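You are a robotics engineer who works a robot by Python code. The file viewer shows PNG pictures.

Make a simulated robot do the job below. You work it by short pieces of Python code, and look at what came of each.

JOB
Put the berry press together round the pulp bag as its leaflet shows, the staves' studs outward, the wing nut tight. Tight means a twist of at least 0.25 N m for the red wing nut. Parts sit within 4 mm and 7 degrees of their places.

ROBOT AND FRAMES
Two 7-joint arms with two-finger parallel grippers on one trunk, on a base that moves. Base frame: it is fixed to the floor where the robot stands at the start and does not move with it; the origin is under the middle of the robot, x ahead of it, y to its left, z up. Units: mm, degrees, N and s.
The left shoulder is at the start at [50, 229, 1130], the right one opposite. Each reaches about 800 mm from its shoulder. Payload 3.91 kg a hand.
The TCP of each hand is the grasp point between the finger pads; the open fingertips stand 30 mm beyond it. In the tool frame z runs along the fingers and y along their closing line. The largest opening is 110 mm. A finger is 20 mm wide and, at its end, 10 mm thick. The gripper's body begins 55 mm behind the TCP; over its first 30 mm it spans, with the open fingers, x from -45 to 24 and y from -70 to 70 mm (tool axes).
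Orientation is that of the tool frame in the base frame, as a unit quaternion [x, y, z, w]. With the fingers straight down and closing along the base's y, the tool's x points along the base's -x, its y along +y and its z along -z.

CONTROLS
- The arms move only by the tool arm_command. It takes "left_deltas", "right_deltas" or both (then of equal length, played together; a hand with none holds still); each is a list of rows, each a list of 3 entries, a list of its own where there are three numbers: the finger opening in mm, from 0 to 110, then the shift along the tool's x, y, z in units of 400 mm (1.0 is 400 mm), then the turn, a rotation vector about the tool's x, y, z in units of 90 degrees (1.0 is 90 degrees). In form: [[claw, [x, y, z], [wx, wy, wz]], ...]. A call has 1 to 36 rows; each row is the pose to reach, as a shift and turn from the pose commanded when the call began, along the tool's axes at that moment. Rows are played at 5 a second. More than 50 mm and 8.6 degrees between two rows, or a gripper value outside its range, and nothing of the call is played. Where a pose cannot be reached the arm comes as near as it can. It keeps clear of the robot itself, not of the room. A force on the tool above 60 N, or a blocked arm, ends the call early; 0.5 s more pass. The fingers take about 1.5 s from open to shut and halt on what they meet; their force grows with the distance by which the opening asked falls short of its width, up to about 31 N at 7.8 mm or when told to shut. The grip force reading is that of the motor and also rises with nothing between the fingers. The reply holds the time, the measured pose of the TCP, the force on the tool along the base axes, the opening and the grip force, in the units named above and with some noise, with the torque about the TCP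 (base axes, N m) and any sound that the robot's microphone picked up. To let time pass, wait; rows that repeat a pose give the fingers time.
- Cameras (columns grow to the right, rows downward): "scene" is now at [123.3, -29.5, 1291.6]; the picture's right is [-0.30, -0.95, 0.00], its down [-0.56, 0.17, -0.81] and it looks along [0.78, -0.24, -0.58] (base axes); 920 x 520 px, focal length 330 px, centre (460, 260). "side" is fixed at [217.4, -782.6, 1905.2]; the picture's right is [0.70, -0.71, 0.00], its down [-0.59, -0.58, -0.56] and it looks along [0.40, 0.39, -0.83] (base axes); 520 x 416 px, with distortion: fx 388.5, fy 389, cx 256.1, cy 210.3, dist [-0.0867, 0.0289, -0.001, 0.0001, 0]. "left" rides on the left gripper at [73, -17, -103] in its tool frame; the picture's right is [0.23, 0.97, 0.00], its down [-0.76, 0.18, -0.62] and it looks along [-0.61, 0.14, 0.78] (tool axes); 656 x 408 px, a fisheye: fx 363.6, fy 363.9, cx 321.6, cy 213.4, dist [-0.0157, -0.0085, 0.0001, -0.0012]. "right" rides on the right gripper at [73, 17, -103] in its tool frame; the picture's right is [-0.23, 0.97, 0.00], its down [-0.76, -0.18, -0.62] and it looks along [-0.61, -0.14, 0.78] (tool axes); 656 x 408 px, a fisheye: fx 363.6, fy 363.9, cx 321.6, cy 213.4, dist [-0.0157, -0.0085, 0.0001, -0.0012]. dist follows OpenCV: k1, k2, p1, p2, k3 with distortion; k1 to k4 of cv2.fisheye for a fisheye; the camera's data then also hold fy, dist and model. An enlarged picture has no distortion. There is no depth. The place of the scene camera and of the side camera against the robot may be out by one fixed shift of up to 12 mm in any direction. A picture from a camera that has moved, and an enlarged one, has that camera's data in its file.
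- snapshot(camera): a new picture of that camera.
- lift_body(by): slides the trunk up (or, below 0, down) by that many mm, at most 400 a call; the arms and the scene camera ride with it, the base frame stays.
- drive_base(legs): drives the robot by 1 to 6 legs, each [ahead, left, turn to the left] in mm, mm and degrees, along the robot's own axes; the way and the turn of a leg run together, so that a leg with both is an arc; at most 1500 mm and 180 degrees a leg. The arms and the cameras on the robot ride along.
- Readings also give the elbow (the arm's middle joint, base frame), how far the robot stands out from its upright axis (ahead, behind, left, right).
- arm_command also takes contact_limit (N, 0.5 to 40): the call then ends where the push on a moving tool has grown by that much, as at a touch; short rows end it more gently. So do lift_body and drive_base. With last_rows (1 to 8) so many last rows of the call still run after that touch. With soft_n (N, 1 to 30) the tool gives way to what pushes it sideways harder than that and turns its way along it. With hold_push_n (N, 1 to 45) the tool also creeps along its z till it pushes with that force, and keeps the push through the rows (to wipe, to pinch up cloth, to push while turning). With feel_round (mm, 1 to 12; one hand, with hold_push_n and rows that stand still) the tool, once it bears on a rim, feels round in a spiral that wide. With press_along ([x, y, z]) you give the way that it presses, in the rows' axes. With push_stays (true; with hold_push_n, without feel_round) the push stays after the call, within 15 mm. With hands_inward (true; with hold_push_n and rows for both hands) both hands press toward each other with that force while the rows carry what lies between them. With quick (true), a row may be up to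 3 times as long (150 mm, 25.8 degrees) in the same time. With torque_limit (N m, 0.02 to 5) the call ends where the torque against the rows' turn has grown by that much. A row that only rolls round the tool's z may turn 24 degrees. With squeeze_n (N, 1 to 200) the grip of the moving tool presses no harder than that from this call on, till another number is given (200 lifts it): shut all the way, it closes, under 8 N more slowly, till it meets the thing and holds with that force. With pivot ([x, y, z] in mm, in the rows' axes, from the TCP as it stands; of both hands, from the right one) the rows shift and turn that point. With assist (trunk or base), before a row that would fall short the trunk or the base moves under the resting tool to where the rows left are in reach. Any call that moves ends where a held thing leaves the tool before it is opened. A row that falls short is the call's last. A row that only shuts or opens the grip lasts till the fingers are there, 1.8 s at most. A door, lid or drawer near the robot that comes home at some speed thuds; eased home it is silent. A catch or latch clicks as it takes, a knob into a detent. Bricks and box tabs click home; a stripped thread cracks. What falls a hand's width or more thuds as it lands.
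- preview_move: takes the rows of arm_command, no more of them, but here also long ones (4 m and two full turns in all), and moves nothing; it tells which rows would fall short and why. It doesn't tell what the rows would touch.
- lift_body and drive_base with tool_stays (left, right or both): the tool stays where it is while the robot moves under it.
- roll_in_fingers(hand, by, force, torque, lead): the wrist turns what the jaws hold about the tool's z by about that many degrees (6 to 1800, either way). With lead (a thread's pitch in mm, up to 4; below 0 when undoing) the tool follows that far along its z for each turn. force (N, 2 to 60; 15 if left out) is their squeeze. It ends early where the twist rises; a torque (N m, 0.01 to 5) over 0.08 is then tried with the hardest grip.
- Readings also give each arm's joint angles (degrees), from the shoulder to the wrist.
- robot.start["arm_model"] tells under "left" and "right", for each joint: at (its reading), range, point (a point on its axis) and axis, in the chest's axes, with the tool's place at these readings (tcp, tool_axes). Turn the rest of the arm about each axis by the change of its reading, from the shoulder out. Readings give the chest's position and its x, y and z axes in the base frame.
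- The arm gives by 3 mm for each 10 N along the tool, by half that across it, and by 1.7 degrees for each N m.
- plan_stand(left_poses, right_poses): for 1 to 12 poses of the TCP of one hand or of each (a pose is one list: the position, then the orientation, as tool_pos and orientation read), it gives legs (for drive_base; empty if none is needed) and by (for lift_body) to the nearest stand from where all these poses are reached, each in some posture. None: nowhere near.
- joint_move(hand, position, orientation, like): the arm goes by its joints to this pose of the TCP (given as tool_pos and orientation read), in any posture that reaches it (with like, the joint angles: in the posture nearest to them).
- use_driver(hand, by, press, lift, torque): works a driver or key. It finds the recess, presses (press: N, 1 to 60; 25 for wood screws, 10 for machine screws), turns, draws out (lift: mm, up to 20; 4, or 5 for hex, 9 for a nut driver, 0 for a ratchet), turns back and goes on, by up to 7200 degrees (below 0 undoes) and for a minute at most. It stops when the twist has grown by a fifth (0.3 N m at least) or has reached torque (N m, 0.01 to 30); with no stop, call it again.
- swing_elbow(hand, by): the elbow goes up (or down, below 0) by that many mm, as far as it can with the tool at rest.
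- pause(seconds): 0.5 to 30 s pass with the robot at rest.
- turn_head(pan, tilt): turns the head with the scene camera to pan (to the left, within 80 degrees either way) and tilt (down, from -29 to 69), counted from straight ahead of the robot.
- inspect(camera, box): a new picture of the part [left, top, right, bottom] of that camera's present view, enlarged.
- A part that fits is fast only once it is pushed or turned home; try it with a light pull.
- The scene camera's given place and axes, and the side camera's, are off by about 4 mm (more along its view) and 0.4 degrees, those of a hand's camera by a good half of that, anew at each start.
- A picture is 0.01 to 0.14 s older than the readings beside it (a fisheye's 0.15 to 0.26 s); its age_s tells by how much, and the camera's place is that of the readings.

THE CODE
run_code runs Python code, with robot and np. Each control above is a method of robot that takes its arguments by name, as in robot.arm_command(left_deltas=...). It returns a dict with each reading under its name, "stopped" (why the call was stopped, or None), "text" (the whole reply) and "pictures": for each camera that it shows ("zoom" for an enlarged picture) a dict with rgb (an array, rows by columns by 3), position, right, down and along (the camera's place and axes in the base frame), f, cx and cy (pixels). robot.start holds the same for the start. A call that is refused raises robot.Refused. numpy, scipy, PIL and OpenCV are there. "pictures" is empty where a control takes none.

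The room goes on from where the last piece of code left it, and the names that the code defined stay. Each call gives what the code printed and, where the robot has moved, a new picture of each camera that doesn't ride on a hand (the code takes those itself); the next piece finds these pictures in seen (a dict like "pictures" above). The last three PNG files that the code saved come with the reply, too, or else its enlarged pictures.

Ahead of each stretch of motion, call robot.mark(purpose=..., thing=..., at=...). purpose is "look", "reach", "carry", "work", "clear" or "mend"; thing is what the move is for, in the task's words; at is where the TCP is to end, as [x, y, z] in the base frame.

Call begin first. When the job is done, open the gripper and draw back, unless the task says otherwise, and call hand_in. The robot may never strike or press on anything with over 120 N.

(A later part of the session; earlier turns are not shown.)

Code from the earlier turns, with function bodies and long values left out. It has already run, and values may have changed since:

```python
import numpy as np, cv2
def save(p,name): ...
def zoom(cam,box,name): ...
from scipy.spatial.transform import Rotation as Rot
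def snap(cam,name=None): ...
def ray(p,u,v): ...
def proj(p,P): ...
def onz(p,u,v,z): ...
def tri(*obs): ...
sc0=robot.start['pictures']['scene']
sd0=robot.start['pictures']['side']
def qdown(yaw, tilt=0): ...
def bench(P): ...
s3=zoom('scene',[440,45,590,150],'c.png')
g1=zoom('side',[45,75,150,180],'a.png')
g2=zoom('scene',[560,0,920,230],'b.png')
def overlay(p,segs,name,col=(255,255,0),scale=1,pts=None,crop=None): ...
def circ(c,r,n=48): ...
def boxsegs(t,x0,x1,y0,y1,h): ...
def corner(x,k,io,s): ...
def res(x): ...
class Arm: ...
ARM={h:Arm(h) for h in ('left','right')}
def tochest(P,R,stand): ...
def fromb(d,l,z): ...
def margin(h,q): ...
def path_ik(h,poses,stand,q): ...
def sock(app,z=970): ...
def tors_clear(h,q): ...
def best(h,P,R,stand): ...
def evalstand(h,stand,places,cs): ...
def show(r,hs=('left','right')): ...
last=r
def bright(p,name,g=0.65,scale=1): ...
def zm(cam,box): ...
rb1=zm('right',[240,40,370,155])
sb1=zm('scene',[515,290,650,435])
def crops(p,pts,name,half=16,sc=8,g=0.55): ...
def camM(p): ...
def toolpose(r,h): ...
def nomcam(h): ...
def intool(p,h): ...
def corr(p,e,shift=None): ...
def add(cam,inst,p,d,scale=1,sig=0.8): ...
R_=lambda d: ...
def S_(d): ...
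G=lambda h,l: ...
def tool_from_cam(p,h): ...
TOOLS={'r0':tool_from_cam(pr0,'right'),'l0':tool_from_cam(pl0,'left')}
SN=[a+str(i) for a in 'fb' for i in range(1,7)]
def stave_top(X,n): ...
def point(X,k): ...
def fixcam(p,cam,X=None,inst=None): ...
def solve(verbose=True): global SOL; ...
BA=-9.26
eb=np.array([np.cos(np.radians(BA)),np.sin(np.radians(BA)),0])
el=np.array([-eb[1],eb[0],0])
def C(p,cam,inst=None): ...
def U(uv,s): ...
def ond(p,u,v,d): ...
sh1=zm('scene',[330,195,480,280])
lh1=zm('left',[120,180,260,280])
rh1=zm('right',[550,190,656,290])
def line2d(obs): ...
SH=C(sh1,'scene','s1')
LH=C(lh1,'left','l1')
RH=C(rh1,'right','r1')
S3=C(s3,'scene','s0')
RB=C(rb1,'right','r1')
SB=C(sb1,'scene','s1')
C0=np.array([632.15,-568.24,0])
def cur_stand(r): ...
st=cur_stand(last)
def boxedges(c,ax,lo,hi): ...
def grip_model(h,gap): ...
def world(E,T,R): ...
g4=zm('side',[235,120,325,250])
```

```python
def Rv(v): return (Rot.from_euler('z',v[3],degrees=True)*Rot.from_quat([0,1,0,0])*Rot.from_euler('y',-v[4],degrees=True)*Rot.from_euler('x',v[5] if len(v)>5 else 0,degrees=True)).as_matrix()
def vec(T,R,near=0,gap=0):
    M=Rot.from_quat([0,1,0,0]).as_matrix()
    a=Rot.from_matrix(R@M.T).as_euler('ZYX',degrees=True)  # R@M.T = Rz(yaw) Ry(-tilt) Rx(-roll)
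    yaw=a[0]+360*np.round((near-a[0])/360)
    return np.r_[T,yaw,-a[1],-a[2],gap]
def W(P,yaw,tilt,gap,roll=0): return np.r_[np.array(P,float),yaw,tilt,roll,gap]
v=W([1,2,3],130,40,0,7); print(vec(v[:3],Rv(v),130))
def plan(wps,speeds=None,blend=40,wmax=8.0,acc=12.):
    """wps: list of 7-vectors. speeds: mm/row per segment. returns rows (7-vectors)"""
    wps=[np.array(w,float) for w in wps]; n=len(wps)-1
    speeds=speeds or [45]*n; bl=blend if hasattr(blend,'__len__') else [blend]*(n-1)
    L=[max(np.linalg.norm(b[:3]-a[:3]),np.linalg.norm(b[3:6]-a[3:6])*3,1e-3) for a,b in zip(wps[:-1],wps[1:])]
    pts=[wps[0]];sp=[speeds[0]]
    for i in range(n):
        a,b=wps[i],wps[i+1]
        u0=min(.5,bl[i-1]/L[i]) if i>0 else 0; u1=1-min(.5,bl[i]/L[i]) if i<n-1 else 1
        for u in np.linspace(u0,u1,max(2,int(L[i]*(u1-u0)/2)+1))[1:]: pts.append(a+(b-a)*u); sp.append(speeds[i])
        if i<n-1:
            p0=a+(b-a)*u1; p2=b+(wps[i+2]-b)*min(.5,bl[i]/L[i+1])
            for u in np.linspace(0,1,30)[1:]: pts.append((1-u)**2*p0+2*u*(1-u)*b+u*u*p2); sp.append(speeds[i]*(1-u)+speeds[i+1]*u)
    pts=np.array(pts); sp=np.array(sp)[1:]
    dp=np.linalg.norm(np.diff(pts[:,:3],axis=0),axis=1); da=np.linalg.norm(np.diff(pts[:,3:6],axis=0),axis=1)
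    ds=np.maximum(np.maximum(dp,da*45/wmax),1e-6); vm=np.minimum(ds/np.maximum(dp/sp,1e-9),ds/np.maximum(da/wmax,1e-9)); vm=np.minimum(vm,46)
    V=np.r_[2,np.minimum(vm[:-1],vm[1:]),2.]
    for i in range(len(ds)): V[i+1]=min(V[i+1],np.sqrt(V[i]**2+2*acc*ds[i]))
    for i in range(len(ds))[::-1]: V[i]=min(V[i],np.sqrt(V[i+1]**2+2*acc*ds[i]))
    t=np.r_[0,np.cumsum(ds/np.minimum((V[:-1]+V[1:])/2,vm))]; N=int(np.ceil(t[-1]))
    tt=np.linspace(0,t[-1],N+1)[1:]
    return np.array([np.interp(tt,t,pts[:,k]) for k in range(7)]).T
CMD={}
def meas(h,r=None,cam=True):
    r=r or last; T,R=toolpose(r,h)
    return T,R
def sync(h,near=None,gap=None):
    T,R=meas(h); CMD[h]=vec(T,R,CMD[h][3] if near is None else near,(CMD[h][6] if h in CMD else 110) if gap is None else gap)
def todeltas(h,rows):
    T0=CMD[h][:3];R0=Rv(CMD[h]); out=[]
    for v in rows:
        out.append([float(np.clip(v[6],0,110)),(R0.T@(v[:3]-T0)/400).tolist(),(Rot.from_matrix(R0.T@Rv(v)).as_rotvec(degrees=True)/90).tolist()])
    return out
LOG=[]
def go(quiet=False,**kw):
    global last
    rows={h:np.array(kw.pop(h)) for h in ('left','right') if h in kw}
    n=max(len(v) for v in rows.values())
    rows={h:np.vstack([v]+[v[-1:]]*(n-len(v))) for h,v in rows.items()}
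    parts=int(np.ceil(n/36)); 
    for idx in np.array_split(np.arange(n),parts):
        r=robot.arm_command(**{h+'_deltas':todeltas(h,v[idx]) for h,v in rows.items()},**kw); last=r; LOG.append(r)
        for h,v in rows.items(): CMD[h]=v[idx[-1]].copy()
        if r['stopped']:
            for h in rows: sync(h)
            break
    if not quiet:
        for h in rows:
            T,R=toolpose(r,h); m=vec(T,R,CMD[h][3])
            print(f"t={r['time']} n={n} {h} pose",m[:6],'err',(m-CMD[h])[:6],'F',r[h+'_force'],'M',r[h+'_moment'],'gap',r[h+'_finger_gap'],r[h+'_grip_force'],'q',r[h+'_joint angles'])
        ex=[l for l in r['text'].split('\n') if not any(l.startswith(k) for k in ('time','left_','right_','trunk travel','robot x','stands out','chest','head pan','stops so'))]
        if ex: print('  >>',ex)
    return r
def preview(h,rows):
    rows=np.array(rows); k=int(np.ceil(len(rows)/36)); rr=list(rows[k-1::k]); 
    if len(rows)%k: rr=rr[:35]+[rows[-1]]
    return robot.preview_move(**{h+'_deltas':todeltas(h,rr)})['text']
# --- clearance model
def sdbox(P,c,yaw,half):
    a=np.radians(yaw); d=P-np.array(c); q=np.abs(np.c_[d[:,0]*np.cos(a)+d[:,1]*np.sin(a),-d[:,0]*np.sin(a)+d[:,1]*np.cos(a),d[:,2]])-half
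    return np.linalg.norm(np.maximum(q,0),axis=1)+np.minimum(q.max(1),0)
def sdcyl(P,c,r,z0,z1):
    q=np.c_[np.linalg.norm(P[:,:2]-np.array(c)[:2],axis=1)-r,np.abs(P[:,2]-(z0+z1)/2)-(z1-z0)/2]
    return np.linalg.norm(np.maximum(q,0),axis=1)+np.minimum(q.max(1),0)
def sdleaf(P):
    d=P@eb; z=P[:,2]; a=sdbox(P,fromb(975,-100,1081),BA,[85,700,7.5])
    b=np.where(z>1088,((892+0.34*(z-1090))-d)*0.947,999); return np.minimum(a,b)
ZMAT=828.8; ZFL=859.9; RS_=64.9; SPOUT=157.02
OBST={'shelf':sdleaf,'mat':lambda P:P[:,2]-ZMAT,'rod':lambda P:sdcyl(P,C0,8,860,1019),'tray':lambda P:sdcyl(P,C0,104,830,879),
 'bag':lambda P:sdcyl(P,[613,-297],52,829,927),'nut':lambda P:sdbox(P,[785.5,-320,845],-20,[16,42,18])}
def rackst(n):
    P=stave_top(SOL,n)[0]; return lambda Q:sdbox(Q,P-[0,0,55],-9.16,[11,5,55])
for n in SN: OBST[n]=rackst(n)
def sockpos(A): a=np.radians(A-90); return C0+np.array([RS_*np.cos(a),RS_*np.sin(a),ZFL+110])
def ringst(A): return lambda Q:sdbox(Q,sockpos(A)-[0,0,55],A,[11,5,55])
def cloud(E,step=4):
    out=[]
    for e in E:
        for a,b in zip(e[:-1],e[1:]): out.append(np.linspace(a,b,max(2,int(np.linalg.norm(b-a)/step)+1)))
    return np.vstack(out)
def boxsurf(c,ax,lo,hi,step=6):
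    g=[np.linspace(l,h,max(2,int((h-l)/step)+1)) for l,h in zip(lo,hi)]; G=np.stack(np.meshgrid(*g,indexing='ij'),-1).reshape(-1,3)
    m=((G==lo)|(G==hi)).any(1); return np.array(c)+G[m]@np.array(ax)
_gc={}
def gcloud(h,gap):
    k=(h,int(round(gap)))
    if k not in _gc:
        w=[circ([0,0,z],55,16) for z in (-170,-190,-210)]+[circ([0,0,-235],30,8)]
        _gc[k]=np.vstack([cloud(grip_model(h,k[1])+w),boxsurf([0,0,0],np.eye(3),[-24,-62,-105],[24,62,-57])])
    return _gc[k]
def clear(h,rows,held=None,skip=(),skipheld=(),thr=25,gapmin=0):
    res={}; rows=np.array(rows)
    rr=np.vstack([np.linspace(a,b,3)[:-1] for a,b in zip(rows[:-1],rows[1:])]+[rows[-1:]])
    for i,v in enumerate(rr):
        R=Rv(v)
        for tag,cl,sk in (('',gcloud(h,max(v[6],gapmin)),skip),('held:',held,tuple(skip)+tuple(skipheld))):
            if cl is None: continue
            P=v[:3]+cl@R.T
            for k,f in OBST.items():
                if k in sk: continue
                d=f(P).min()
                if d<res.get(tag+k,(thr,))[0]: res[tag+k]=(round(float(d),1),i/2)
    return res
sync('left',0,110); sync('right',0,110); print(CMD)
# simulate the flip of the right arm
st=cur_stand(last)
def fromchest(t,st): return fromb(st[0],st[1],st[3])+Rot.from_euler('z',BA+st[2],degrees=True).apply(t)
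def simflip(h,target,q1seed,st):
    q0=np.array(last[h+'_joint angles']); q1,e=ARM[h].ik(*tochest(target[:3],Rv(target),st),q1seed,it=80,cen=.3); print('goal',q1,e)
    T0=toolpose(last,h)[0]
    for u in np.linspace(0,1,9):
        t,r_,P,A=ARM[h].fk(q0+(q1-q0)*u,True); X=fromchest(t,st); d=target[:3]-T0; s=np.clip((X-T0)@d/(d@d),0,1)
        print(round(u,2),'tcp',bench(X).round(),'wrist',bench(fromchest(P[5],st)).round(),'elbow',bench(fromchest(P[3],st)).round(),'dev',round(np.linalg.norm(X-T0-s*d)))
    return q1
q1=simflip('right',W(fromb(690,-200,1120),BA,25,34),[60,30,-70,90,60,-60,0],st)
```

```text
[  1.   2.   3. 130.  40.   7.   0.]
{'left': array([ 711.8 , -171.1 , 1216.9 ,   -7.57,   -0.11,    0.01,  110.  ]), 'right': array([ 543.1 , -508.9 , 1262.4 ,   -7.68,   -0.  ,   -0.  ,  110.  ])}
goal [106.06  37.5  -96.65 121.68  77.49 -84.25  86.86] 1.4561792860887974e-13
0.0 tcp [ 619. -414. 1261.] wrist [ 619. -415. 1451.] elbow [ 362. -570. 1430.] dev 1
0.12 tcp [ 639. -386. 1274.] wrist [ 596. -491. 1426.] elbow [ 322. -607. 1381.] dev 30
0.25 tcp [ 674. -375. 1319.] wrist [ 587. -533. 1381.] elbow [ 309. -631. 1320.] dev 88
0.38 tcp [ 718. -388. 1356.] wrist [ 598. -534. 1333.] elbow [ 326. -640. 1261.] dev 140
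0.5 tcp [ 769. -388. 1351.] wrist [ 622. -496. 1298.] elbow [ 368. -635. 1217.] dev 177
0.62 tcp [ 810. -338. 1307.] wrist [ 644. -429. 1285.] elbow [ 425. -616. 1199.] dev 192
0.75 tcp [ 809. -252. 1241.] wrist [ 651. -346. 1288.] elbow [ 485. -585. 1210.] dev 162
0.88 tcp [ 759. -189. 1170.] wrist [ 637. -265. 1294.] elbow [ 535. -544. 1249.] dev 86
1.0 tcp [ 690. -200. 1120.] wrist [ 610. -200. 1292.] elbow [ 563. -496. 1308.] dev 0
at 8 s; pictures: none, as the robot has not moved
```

```python
print('door foot',bench(onz(sd0,166,232,0)),bench(onz(sd0,60,313,0)),bench(onz(sc0,283,519,0)))
for tgt in [fromb(640,130,1130),fromb(620,170,1150)]:
    q1=simflip('left',W(tgt,BA,25,34),[50,30,-50,100,30,-90,50],st)
q1=simflip('right',W(fromb(720,-130,1100),BA,25,34),[60,10,-70,90,40,-70,60],st)
```

```text
door foot [601.76 494.32   0.  ] [-83.73 390.85   0.  ] [580.69 499.08   0.  ]
goal [101.3   64.39 -87.65 134.74  79.01 -86.4   68.96] 5.339954392427426e-13
0.0 tcp [ 730.  -56. 1216.] wrist [ 730.  -56. 1406.] elbow [ 586.  195. 1324.] dev 2
0.12 tcp [ 695. -117. 1231.] wrist [ 720.  -26. 1396.] elbow [ 578.  227. 1319.] dev 73
0.25 tcp [ 670. -156. 1285.] wrist [ 706.    2. 1384.] elbow [ 567.  259. 1313.] dev 136
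0.38 tcp [ 677. -160. 1348.] wrist [ 689.   29. 1372.] elbow [ 552.  288. 1307.] dev 177
0.5 tcp [ 715. -129. 1385.] wrist [ 669.   54. 1358.] elbow [ 534.  316. 1300.] dev 184
0.62 tcp [ 760.  -73. 1368.] wrist [ 645.   77. 1344.] elbow [ 513.  342. 1292.] dev 155
0.75 tcp [ 776.   -6. 1298.] wrist [ 619.   97. 1330.] elbow [ 490.  365. 1285.] dev 105
0.88 tcp [ 736.   63. 1205.] wrist [ 591.  115. 1316.] elbow [ 464.  385. 1277.] dev 64
1.0 tcp [ 640.  130. 1130.] wrist [ 560.  130. 1302.] elbow [ 436.  402. 1270.] dev 0
goal [100.11  74.05 -80.69 136.86  83.91 -88.9   60.95] 1.8198773652309366e-13
0.0 tcp [ 730.  -56. 1216.] wrist [ 730.  -56. 1406.] elbow [ 586.  195. 1324.] dev 2
0.12 tcp [ 696. -112. 1237.] wrist [ 721.  -17. 1400.] elbow [ 576.  234. 1318.] dev 70
0.25 tcp [ 674. -144. 1301.] wrist [ 706.   20. 1392.] elbow [ 561.  271. 1311.] dev 135
0.38 tcp [ 683. -136. 1373.] wrist [ 687.   54. 1383.] elbow [ 542.  305. 1303.] dev 182
0.5 tcp [ 722.  -91. 1413.] wrist [ 664.   85. 1372.] elbow [ 518.  336. 1295.] dev 200
0.62 tcp [ 764.  -24. 1396.] wrist [ 637.  113. 1361.] elbow [ 490.  364. 1286.] dev 184
0.75 tcp [ 773.   48. 1323.] wrist [ 607.  136. 1348.] elbow [ 459.  388. 1277.] dev 148
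0.88 tcp [ 725.  113. 1227.] wrist [ 575.  156. 1335.] elbow [ 425.  408. 1269.] dev 85
1.0 tcp [ 620.  170. 1150.] wrist [ 540.  170. 1322.] elbow [ 389.  422. 1261.] dev 0
goal [102.52  23.23 -97.5  108.63  75.   -82.83  88.76] 2.8421709430404007e-13
0.0 tcp [ 619. -414. 1261.] wrist [ 619. -415. 1451.] elbow [ 362. -570. 1430.] dev 1
0.12 tcp [ 646. -394. 1273.] wrist [ 600. -503. 1422.] elbow [ 324. -611. 1372.] dev 30
0.25 tcp [ 689. -393. 1315.] wrist [ 598. -551. 1368.] elbow [ 317. -635. 1302.] dev 91
0.38 tcp [ 744. -409. 1342.] wrist [ 620. -549. 1309.] elbow [ 343. -640. 1236.] dev 149
0.5 tcp [ 806. -397. 1325.] wrist [ 656. -499. 1269.] elbow [ 395. -625. 1190.] dev 195
0.62 tcp [ 853. -323. 1276.] wrist [ 687. -413. 1257.] elbow [ 461. -594. 1174.] dev 210
0.75 tcp [ 848. -210. 1213.] wrist [ 695. -310. 1264.] elbow [ 526. -548. 1190.] dev 170
0.88 tcp [ 790. -128. 1146.] wrist [ 676. -210. 1275.] elbow [ 576. -490. 1236.] dev 84
1.0 tcp [ 720. -130. 1100.] wrist [ 640. -130. 1272.] elbow [ 598. -426. 1300.] dev 0
at 8 s; pictures: none, as the robot has not moved
```

```python
def simflip(h,target,q1seed,st,cen=0.0):
    q0=np.array(last[h+'_joint angles']); q1,e=ARM[h].ik(*tochest(target[:3],Rv(target),st),q1seed,it=80,cen=cen); print('goal',q1,round(e,2))
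    T0=toolpose(last,h)[0]
    for u in np.linspace(0,1,9):
        t,r_,P,A=ARM[h].fk(q0+(q1-q0)*u,True); X=fromchest(t,st); d=target[:3]-T0; s=np.clip((X-T0)@d/(d@d),0,1)
        print(round(u,2),'tcp',bench(X).round(),'wrist',bench(fromchest(P[5],st)).round(),'elbow',bench(fromchest(P[3],st)).round(),'dev',round(np.linalg.norm(X-T0-s*d)))
    return q1
LP=W(fromb(770,140,1060),BA,30,34)
qL=simflip('left',LP,[55,30,-45,100,35,-100,40],st)
RP=W(fromb(700,-170,1100),BA,25,34)
qR=simflip('right',RP,[80,20,-75,110,55,-90,70],st)
```

```text
goal [ 47.39  39.92 -36.79 110.63  43.19 -97.41  40.09] 0.0
0.0 tcp [ 730.  -56. 1216.] wrist [ 730.  -56. 1406.] elbow [ 586.  195. 1324.] dev 2
0.12 tcp [ 707. -142. 1224.] wrist [ 733.  -36. 1379.] elbow [ 590.  212. 1288.] dev 91
0.25 tcp [ 703. -188. 1286.] wrist [ 733.  -14. 1354.] elbow [ 588.  229. 1252.] dev 153
0.38 tcp [ 738. -177. 1355.] wrist [ 731.   11. 1329.] elbow [ 581.  246. 1216.] dev 185
0.5 tcp [ 803. -118. 1384.] wrist [ 726.   36. 1305.] elbow [ 569.  262. 1183.] dev 193
0.62 tcp [ 866.  -38. 1347.] wrist [ 718.   63. 1283.] elbow [ 553.  278. 1153.] dev 189
0.75 tcp [ 890.   39. 1256.] wrist [ 707.   90. 1261.] elbow [ 532.  293. 1126.] dev 175
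0.88 tcp [ 856.   97. 1147.] wrist [ 692.  116. 1242.] elbow [ 508.  308. 1103.] dev 107
1.0 tcp [ 770.  140. 1060.] wrist [ 675.  140. 1225.] elbow [ 481.  322. 1085.] dev 0
goal [  79.59   29.49  -72.35  117.33   61.85 -102.81   81.51] 0.0
0.0 tcp [ 619. -414. 1261.] wrist [ 619. -415. 1451.] elbow [ 362. -570. 1430.] dev 1
0.12 tcp [ 652. -383. 1272.] wrist [ 603. -489. 1422.] elbow [ 330. -609. 1377.] dev 37
0.25 tcp [ 697. -380. 1318.] wrist [ 597. -532. 1374.] elbow [ 321. -633. 1312.] dev 101
0.38 tcp [ 746. -408. 1348.] wrist [ 609. -536. 1320.] elbow [ 336. -640. 1248.] dev 154
0.5 tcp [ 799. -427. 1328.] wrist [ 632. -503. 1277.] elbow [ 373. -631. 1193.] dev 193
0.62 tcp [ 840. -391. 1265.] wrist [ 657. -438. 1255.] elbow [ 427. -607. 1158.] dev 210
0.75 tcp [ 841. -301. 1192.] wrist [ 668. -352. 1253.] elbow [ 487. -568. 1146.] dev 178
0.88 tcp [ 785. -208. 1132.] wrist [ 656. -258. 1263.] elbow [ 544. -517. 1160.] dev 95
1.0 tcp [ 700. -170. 1100.] wrist [ 620. -170. 1272.] elbow [ 589. -459. 1195.] dev 0
at 8 s; pictures: none, as the robot has not moved
```

```python
zw=zm('side',[0,170,200,350]); bright(zw,'a.png',scale=2)
segs=[np.array([fromb(d,l,0) for d in (-300,0,300,600)]) for l in (400,450,500,550)]
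overlay(C(zw,'side'),segs,'a.png',scale=2)
LP=W(fromb(700,110,1080),BA,25,34)
qL=simflip('left',LP,[70,45,-60,122,58,-97,55],st)
RP=W(fromb(680,-200,1100),BA,25,34)
qR=simflip('right',RP,[90,30,-85,120,65,-95,80],st)
```

```text
goal [ 65.37  50.75 -58.57 123.29  60.49 -96.61  60.54] 0.0
0.0 tcp [ 730.  -56. 1216.] wrist [ 730.  -56. 1406.] elbow [ 586.  195. 1324.] dev 2
0.12 tcp [ 700. -133. 1223.] wrist [ 728.  -33. 1382.] elbow [ 586.  219. 1298.] dev 85
0.25 tcp [ 686. -178. 1280.] wrist [ 721.   -9. 1359.] elbow [ 582.  242. 1272.] dev 146
0.38 tcp [ 709. -176. 1344.] wrist [ 712.   13. 1337.] elbow [ 573.  265. 1248.] dev 178
0.5 tcp [ 762. -134. 1373.] wrist [ 699.   36. 1316.] elbow [ 561.  287. 1225.] dev 178
0.62 tcp [ 816.  -72. 1340.] wrist [ 683.   57. 1298.] elbow [ 546.  307. 1204.] dev 152
0.75 tcp [ 833.   -7. 1256.] wrist [ 665.   77. 1280.] elbow [ 527.  327. 1186.] dev 120
0.88 tcp [ 793.   52. 1156.] wrist [ 643.   94. 1265.] elbow [ 506.  345. 1172.] dev 82
1.0 tcp [ 700.  110. 1080.] wrist [ 620.  110. 1252.] elbow [ 483.  362. 1161.] dev 0
goal [ 88.86  37.7  -81.96 124.28  68.3  -95.28  85.78] 0.0
0.0 tcp [ 619. -414. 1261.] wrist [ 619. -415. 1451.] elbow [ 362. -570. 1430.] dev 1
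0.12 tcp [ 644. -382. 1270.] wrist [ 599. -485. 1423.] elbow [ 327. -606. 1381.] dev 33
0.25 tcp [ 682. -370. 1314.] wrist [ 591. -525. 1377.] elbow [ 315. -630. 1322.] dev 92
0.38 tcp [ 727. -388. 1348.] wrist [ 599. -527. 1328.] elbow [ 328. -640. 1262.] dev 141
0.5 tcp [ 776. -400. 1336.] wrist [ 618. -495. 1289.] elbow [ 363. -636. 1213.] dev 175
0.62 tcp [ 814. -365. 1282.] wrist [ 637. -434. 1269.] elbow [ 415. -617. 1183.] dev 190
0.75 tcp [ 812. -285. 1210.] wrist [ 644. -355. 1266.] elbow [ 474. -587. 1177.] dev 163
0.88 tcp [ 758. -213. 1143.] wrist [ 631. -273. 1271.] elbow [ 529. -546. 1196.] dev 88
1.0 tcp [ 680. -200. 1100.] wrist [ 600. -200. 1272.] elbow [ 571. -497. 1237.] dev 0
at 8 s; pictures: a.png
```

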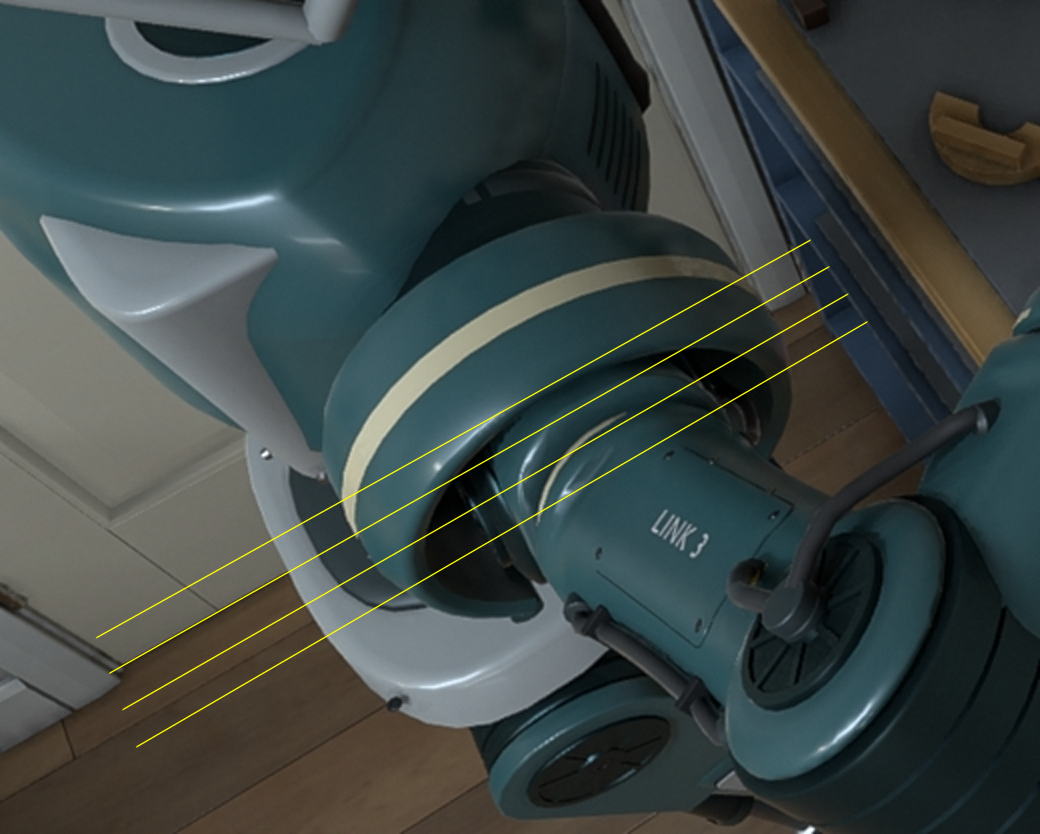

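```python
def jmove(h,v,like):
    global last
    r=robot.joint_move(hand=h,position=[float(x) for x in v[:3]],orientation=Rot.from_matrix(Rv(v)).as_quat().tolist(),like=[float(x) for x in like]); last=r; LOG.append(r)
    g=CMD[h][6]; CMD[h]=np.array(v,float).copy(); CMD[h][6]=g
    T,R=toolpose(r,h); m=vec(T,R,v[3]); print(r['time'],r['stopped'],m,(m-CMD[h])[:6],r[h+'_joint angles'],bench(r[h+'_elbow']))
    if r['stopped']: sync(h)
    return r
robot.mark(purpose='reach',thing='staves',at=LP[:3].tolist())
r=jmove('left',LP,qL)
if not r['stopped']:
    pA=snap('left')
    robot.mark(purpose='reach',thing='stave',at=RP[:3].tolist())
    r=jmove('right',RP,qR)
    pB=snap('left','a.png'); pr2=snap('right','b.png')
    print(pA['position'],pB['position'],pA['along'].tolist(),pB['along'].tolist(),r['left_tool_pos'])
```

```text
13.5 None [ 709.5    -4.3  1080.1    -9.52   25.03    0.      0.  ] [ 0.92 -0.23  0.1  -0.26  0.03  0.  ] [63.9, 50.2, -57.1, 123.2, 59.8, -97.2, 59.9] [ 481.76  362.44 1157.  ]
18.6 None [ 639.4  -307.7  1099.9    -8.93   25.26   -0.      0.  ] [ 0.44 -0.88 -0.1   0.33  0.26 -0.  ] [88.2, 37.6, -80.3, 124.3, 68.2, -96.4, 85.0] [ 570.36 -496.69 1228.5 ]
[ 598.8   -3.3 1142.8] [ 598.7   -3.2 1143.2] [0.8911, -0.0051, -0.4537] [0.8916, -0.0066, -0.4527] [709.4, -4.4, 1080.6]
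at 19 s; pictures: scene, side, a.png, b.png
```

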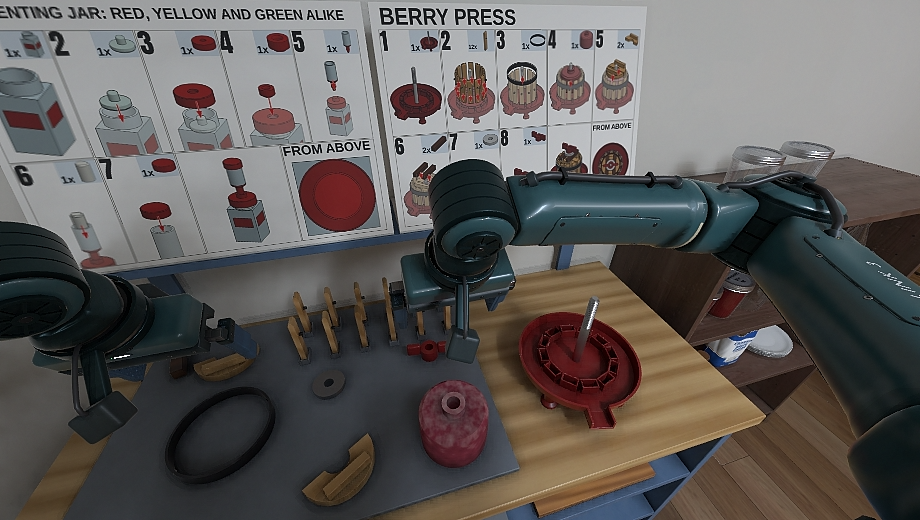

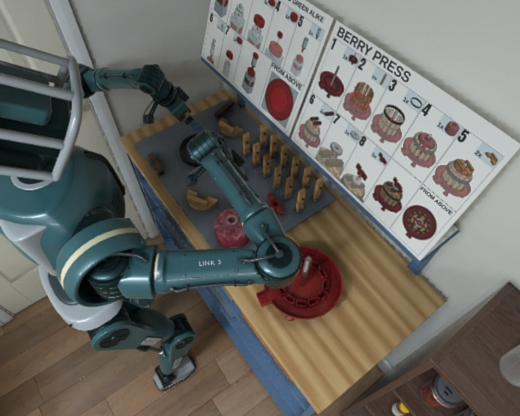

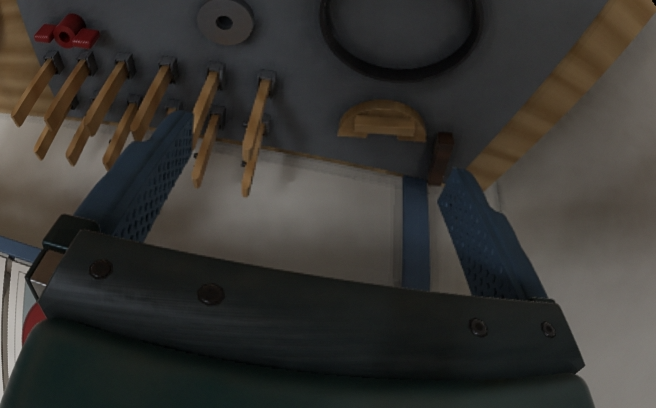

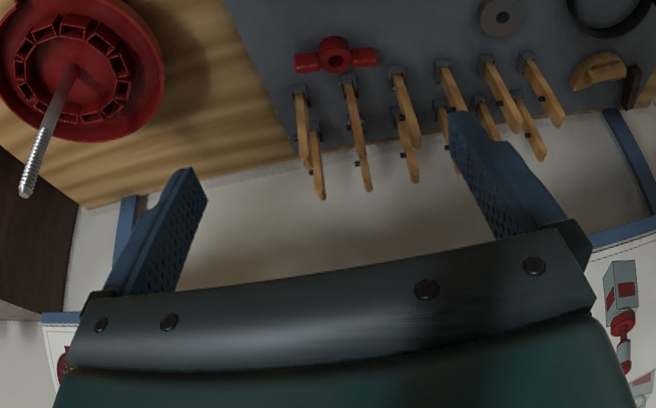

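```python
def stave_edges(top,yaw):
    a=np.radians(yaw); e1=np.array([np.cos(a),np.sin(a),0]); e2=np.array([-e1[1],e1[0],0]); z=np.array([0,0,1.])
    return stave_edges3(top,e1,e2,z)
def stave_edges3(top,e1,e2,z):
    E=[]
    prof=[(-5,-110),(-5,-5.2),(-2.3,0),(2.3,0),(5,-5.2),(5,-110),(-5,-110)]
    for s in (-10.8,10.8): E.append(np.array([top+e1*s+e2*y+z*h for y,h in prof]))
    for y,h in prof[:-1]: E.append(np.array([top+e1*s+e2*y+z*h for s in (-10.8,10.8)]))
    return E
def ring_edges():
    return [np.array([corner(SOL['ring'],k,*c) for c in (('o',-1),('o',1),('i',1),('i',-1),('o',-1))]) for k in range(12)]+[circ(point(SOL,'rod'),5,16)]
def rack_edges(names=SN): return sum([stave_edges(stave_top(SOL,n)[0],SOL['rack'][3]) for n in names],[])
def ovb(p,segs,name,scale=2,g=0.6,col=(0,255,255)):
    q=dict(p); q['rgb']=(255*(p['rgb']/255.)**g).astype(np.uint8); overlay(q,segs,name,col=col,scale=scale)
rs2=zm('right',[285,35,440,205]); ovb(C(rs2,'right'),rack_edges(),'a.png')
rb2=zm('right',[5,10,150,200]); ovb(C(rb2,'right'),ring_edges(),'b.png')
ls2=zm('left',[120,5,290,200]); ovb(C(ls2,'left'),rack_edges(),'c.png')
```

```text
at 19 s; pictures: a.png, b.png, c.png
```

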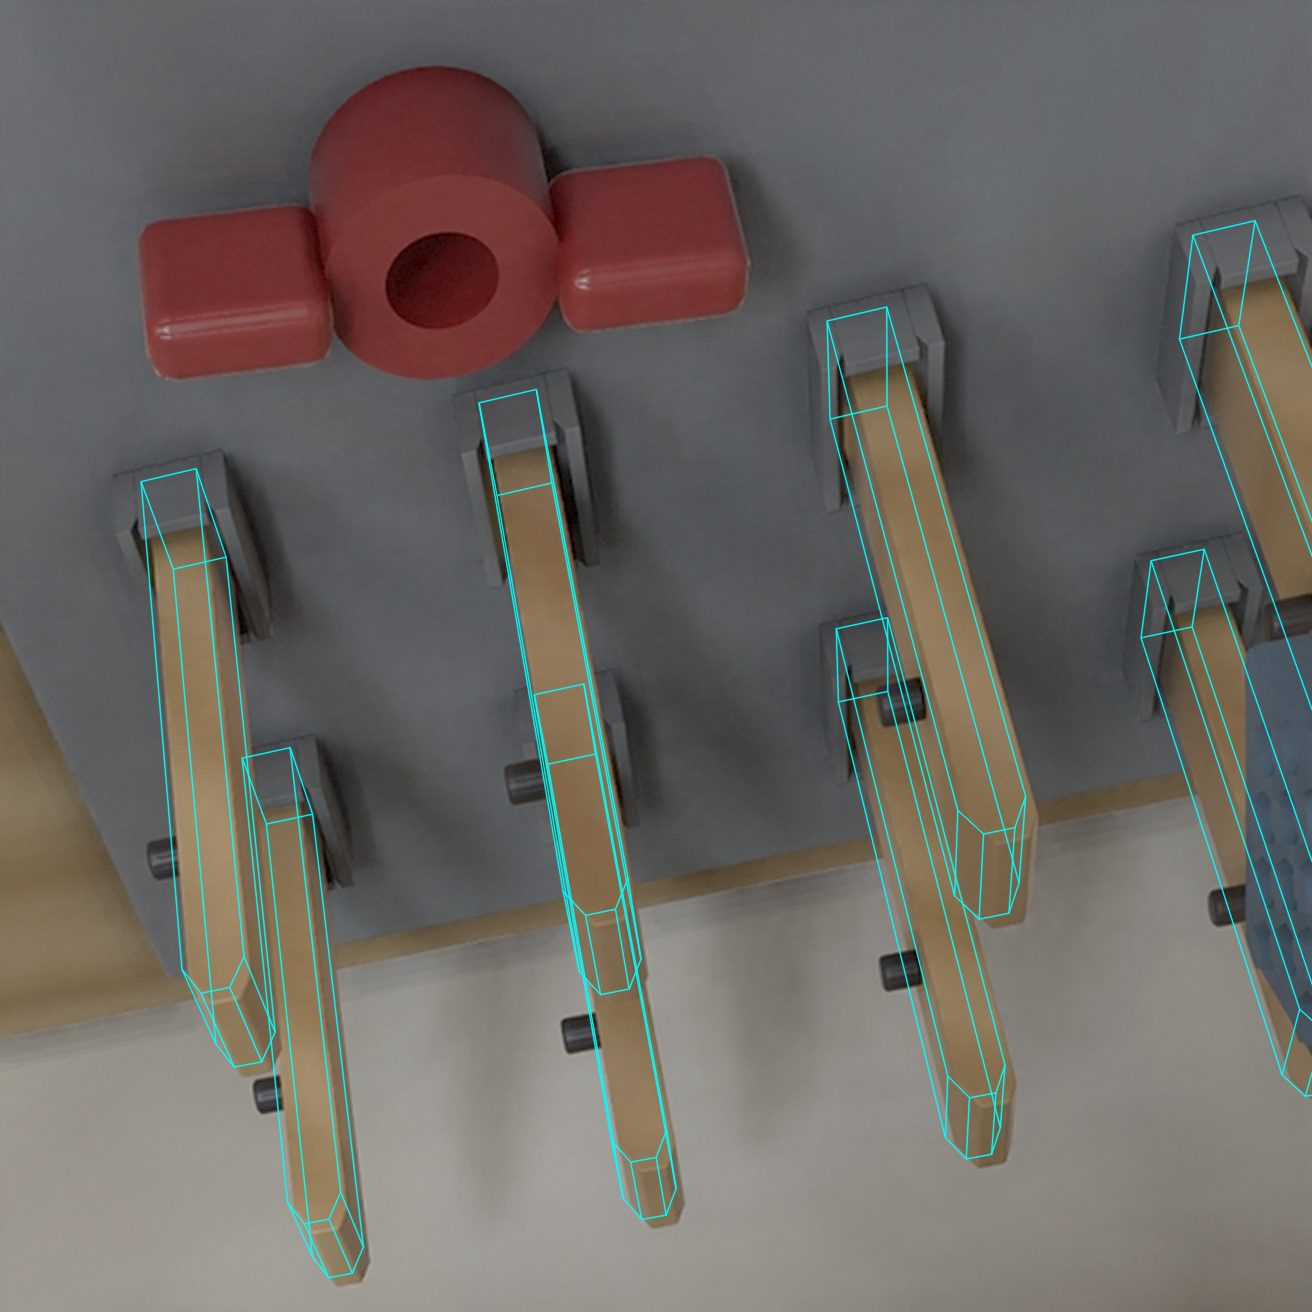

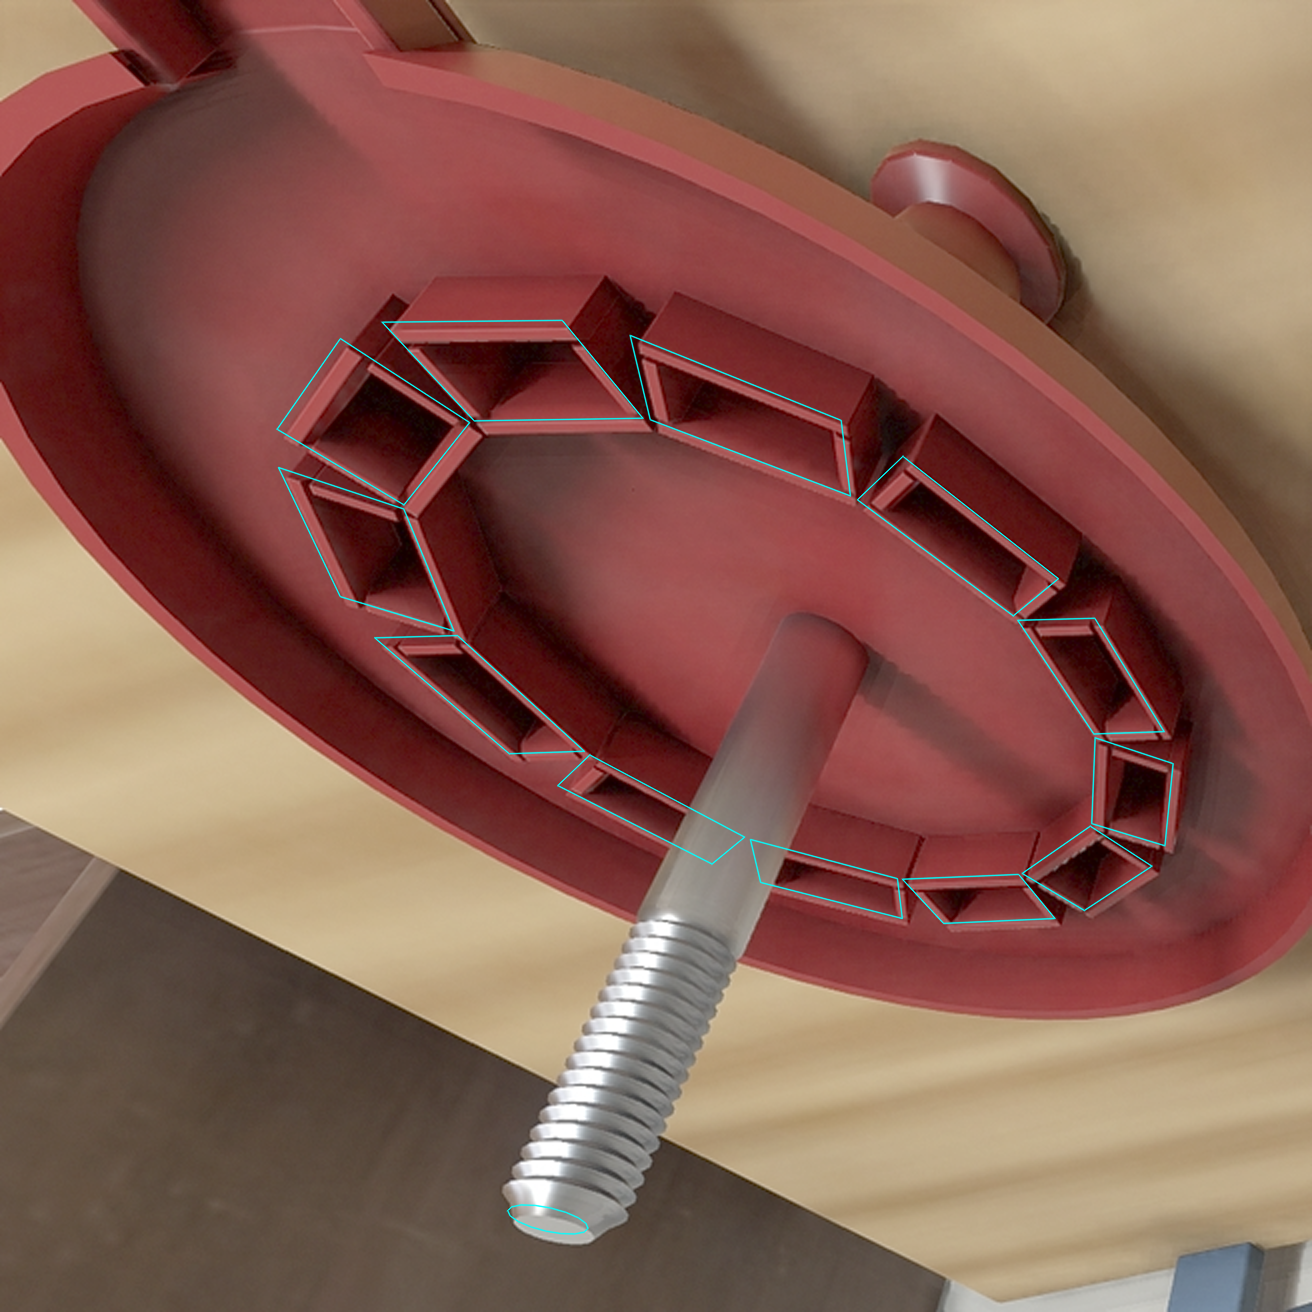

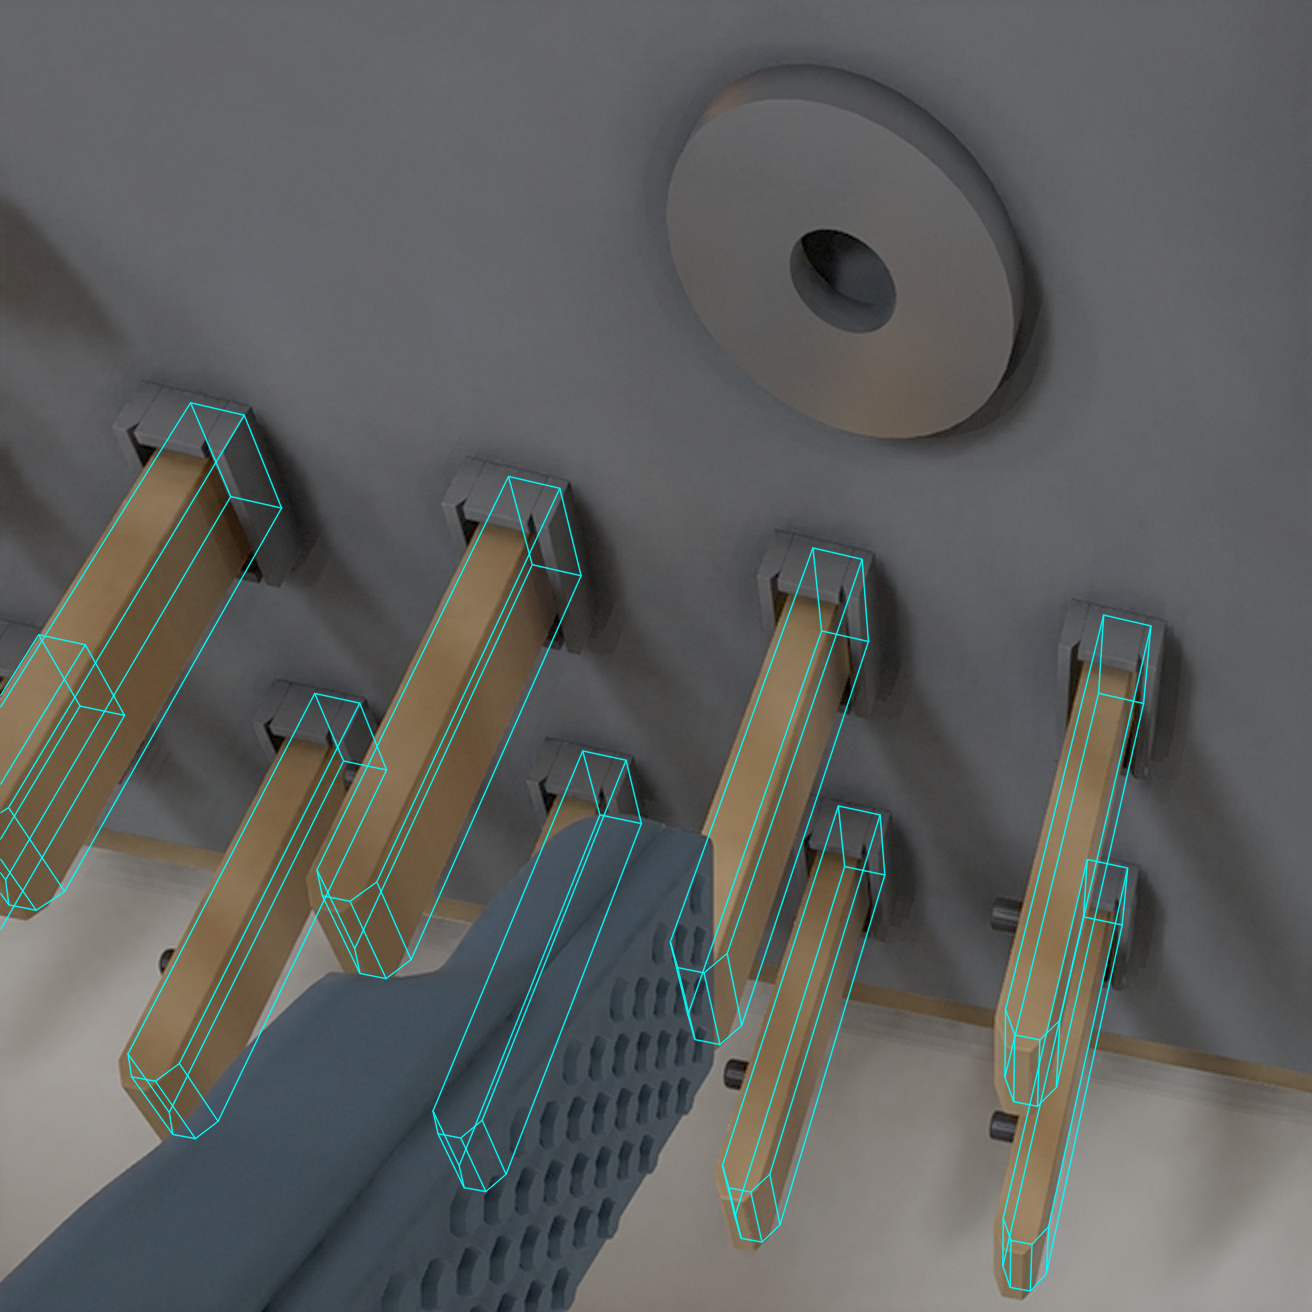

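```python
bright(rb2,'a.png',scale=2,g=0.55); bright(rs2,'b.png',scale=2,g=0.55); bright(ls2,'c.png',scale=2,g=0.55)
```

```text
at 19 s; pictures: a.png, b.png, c.png
```

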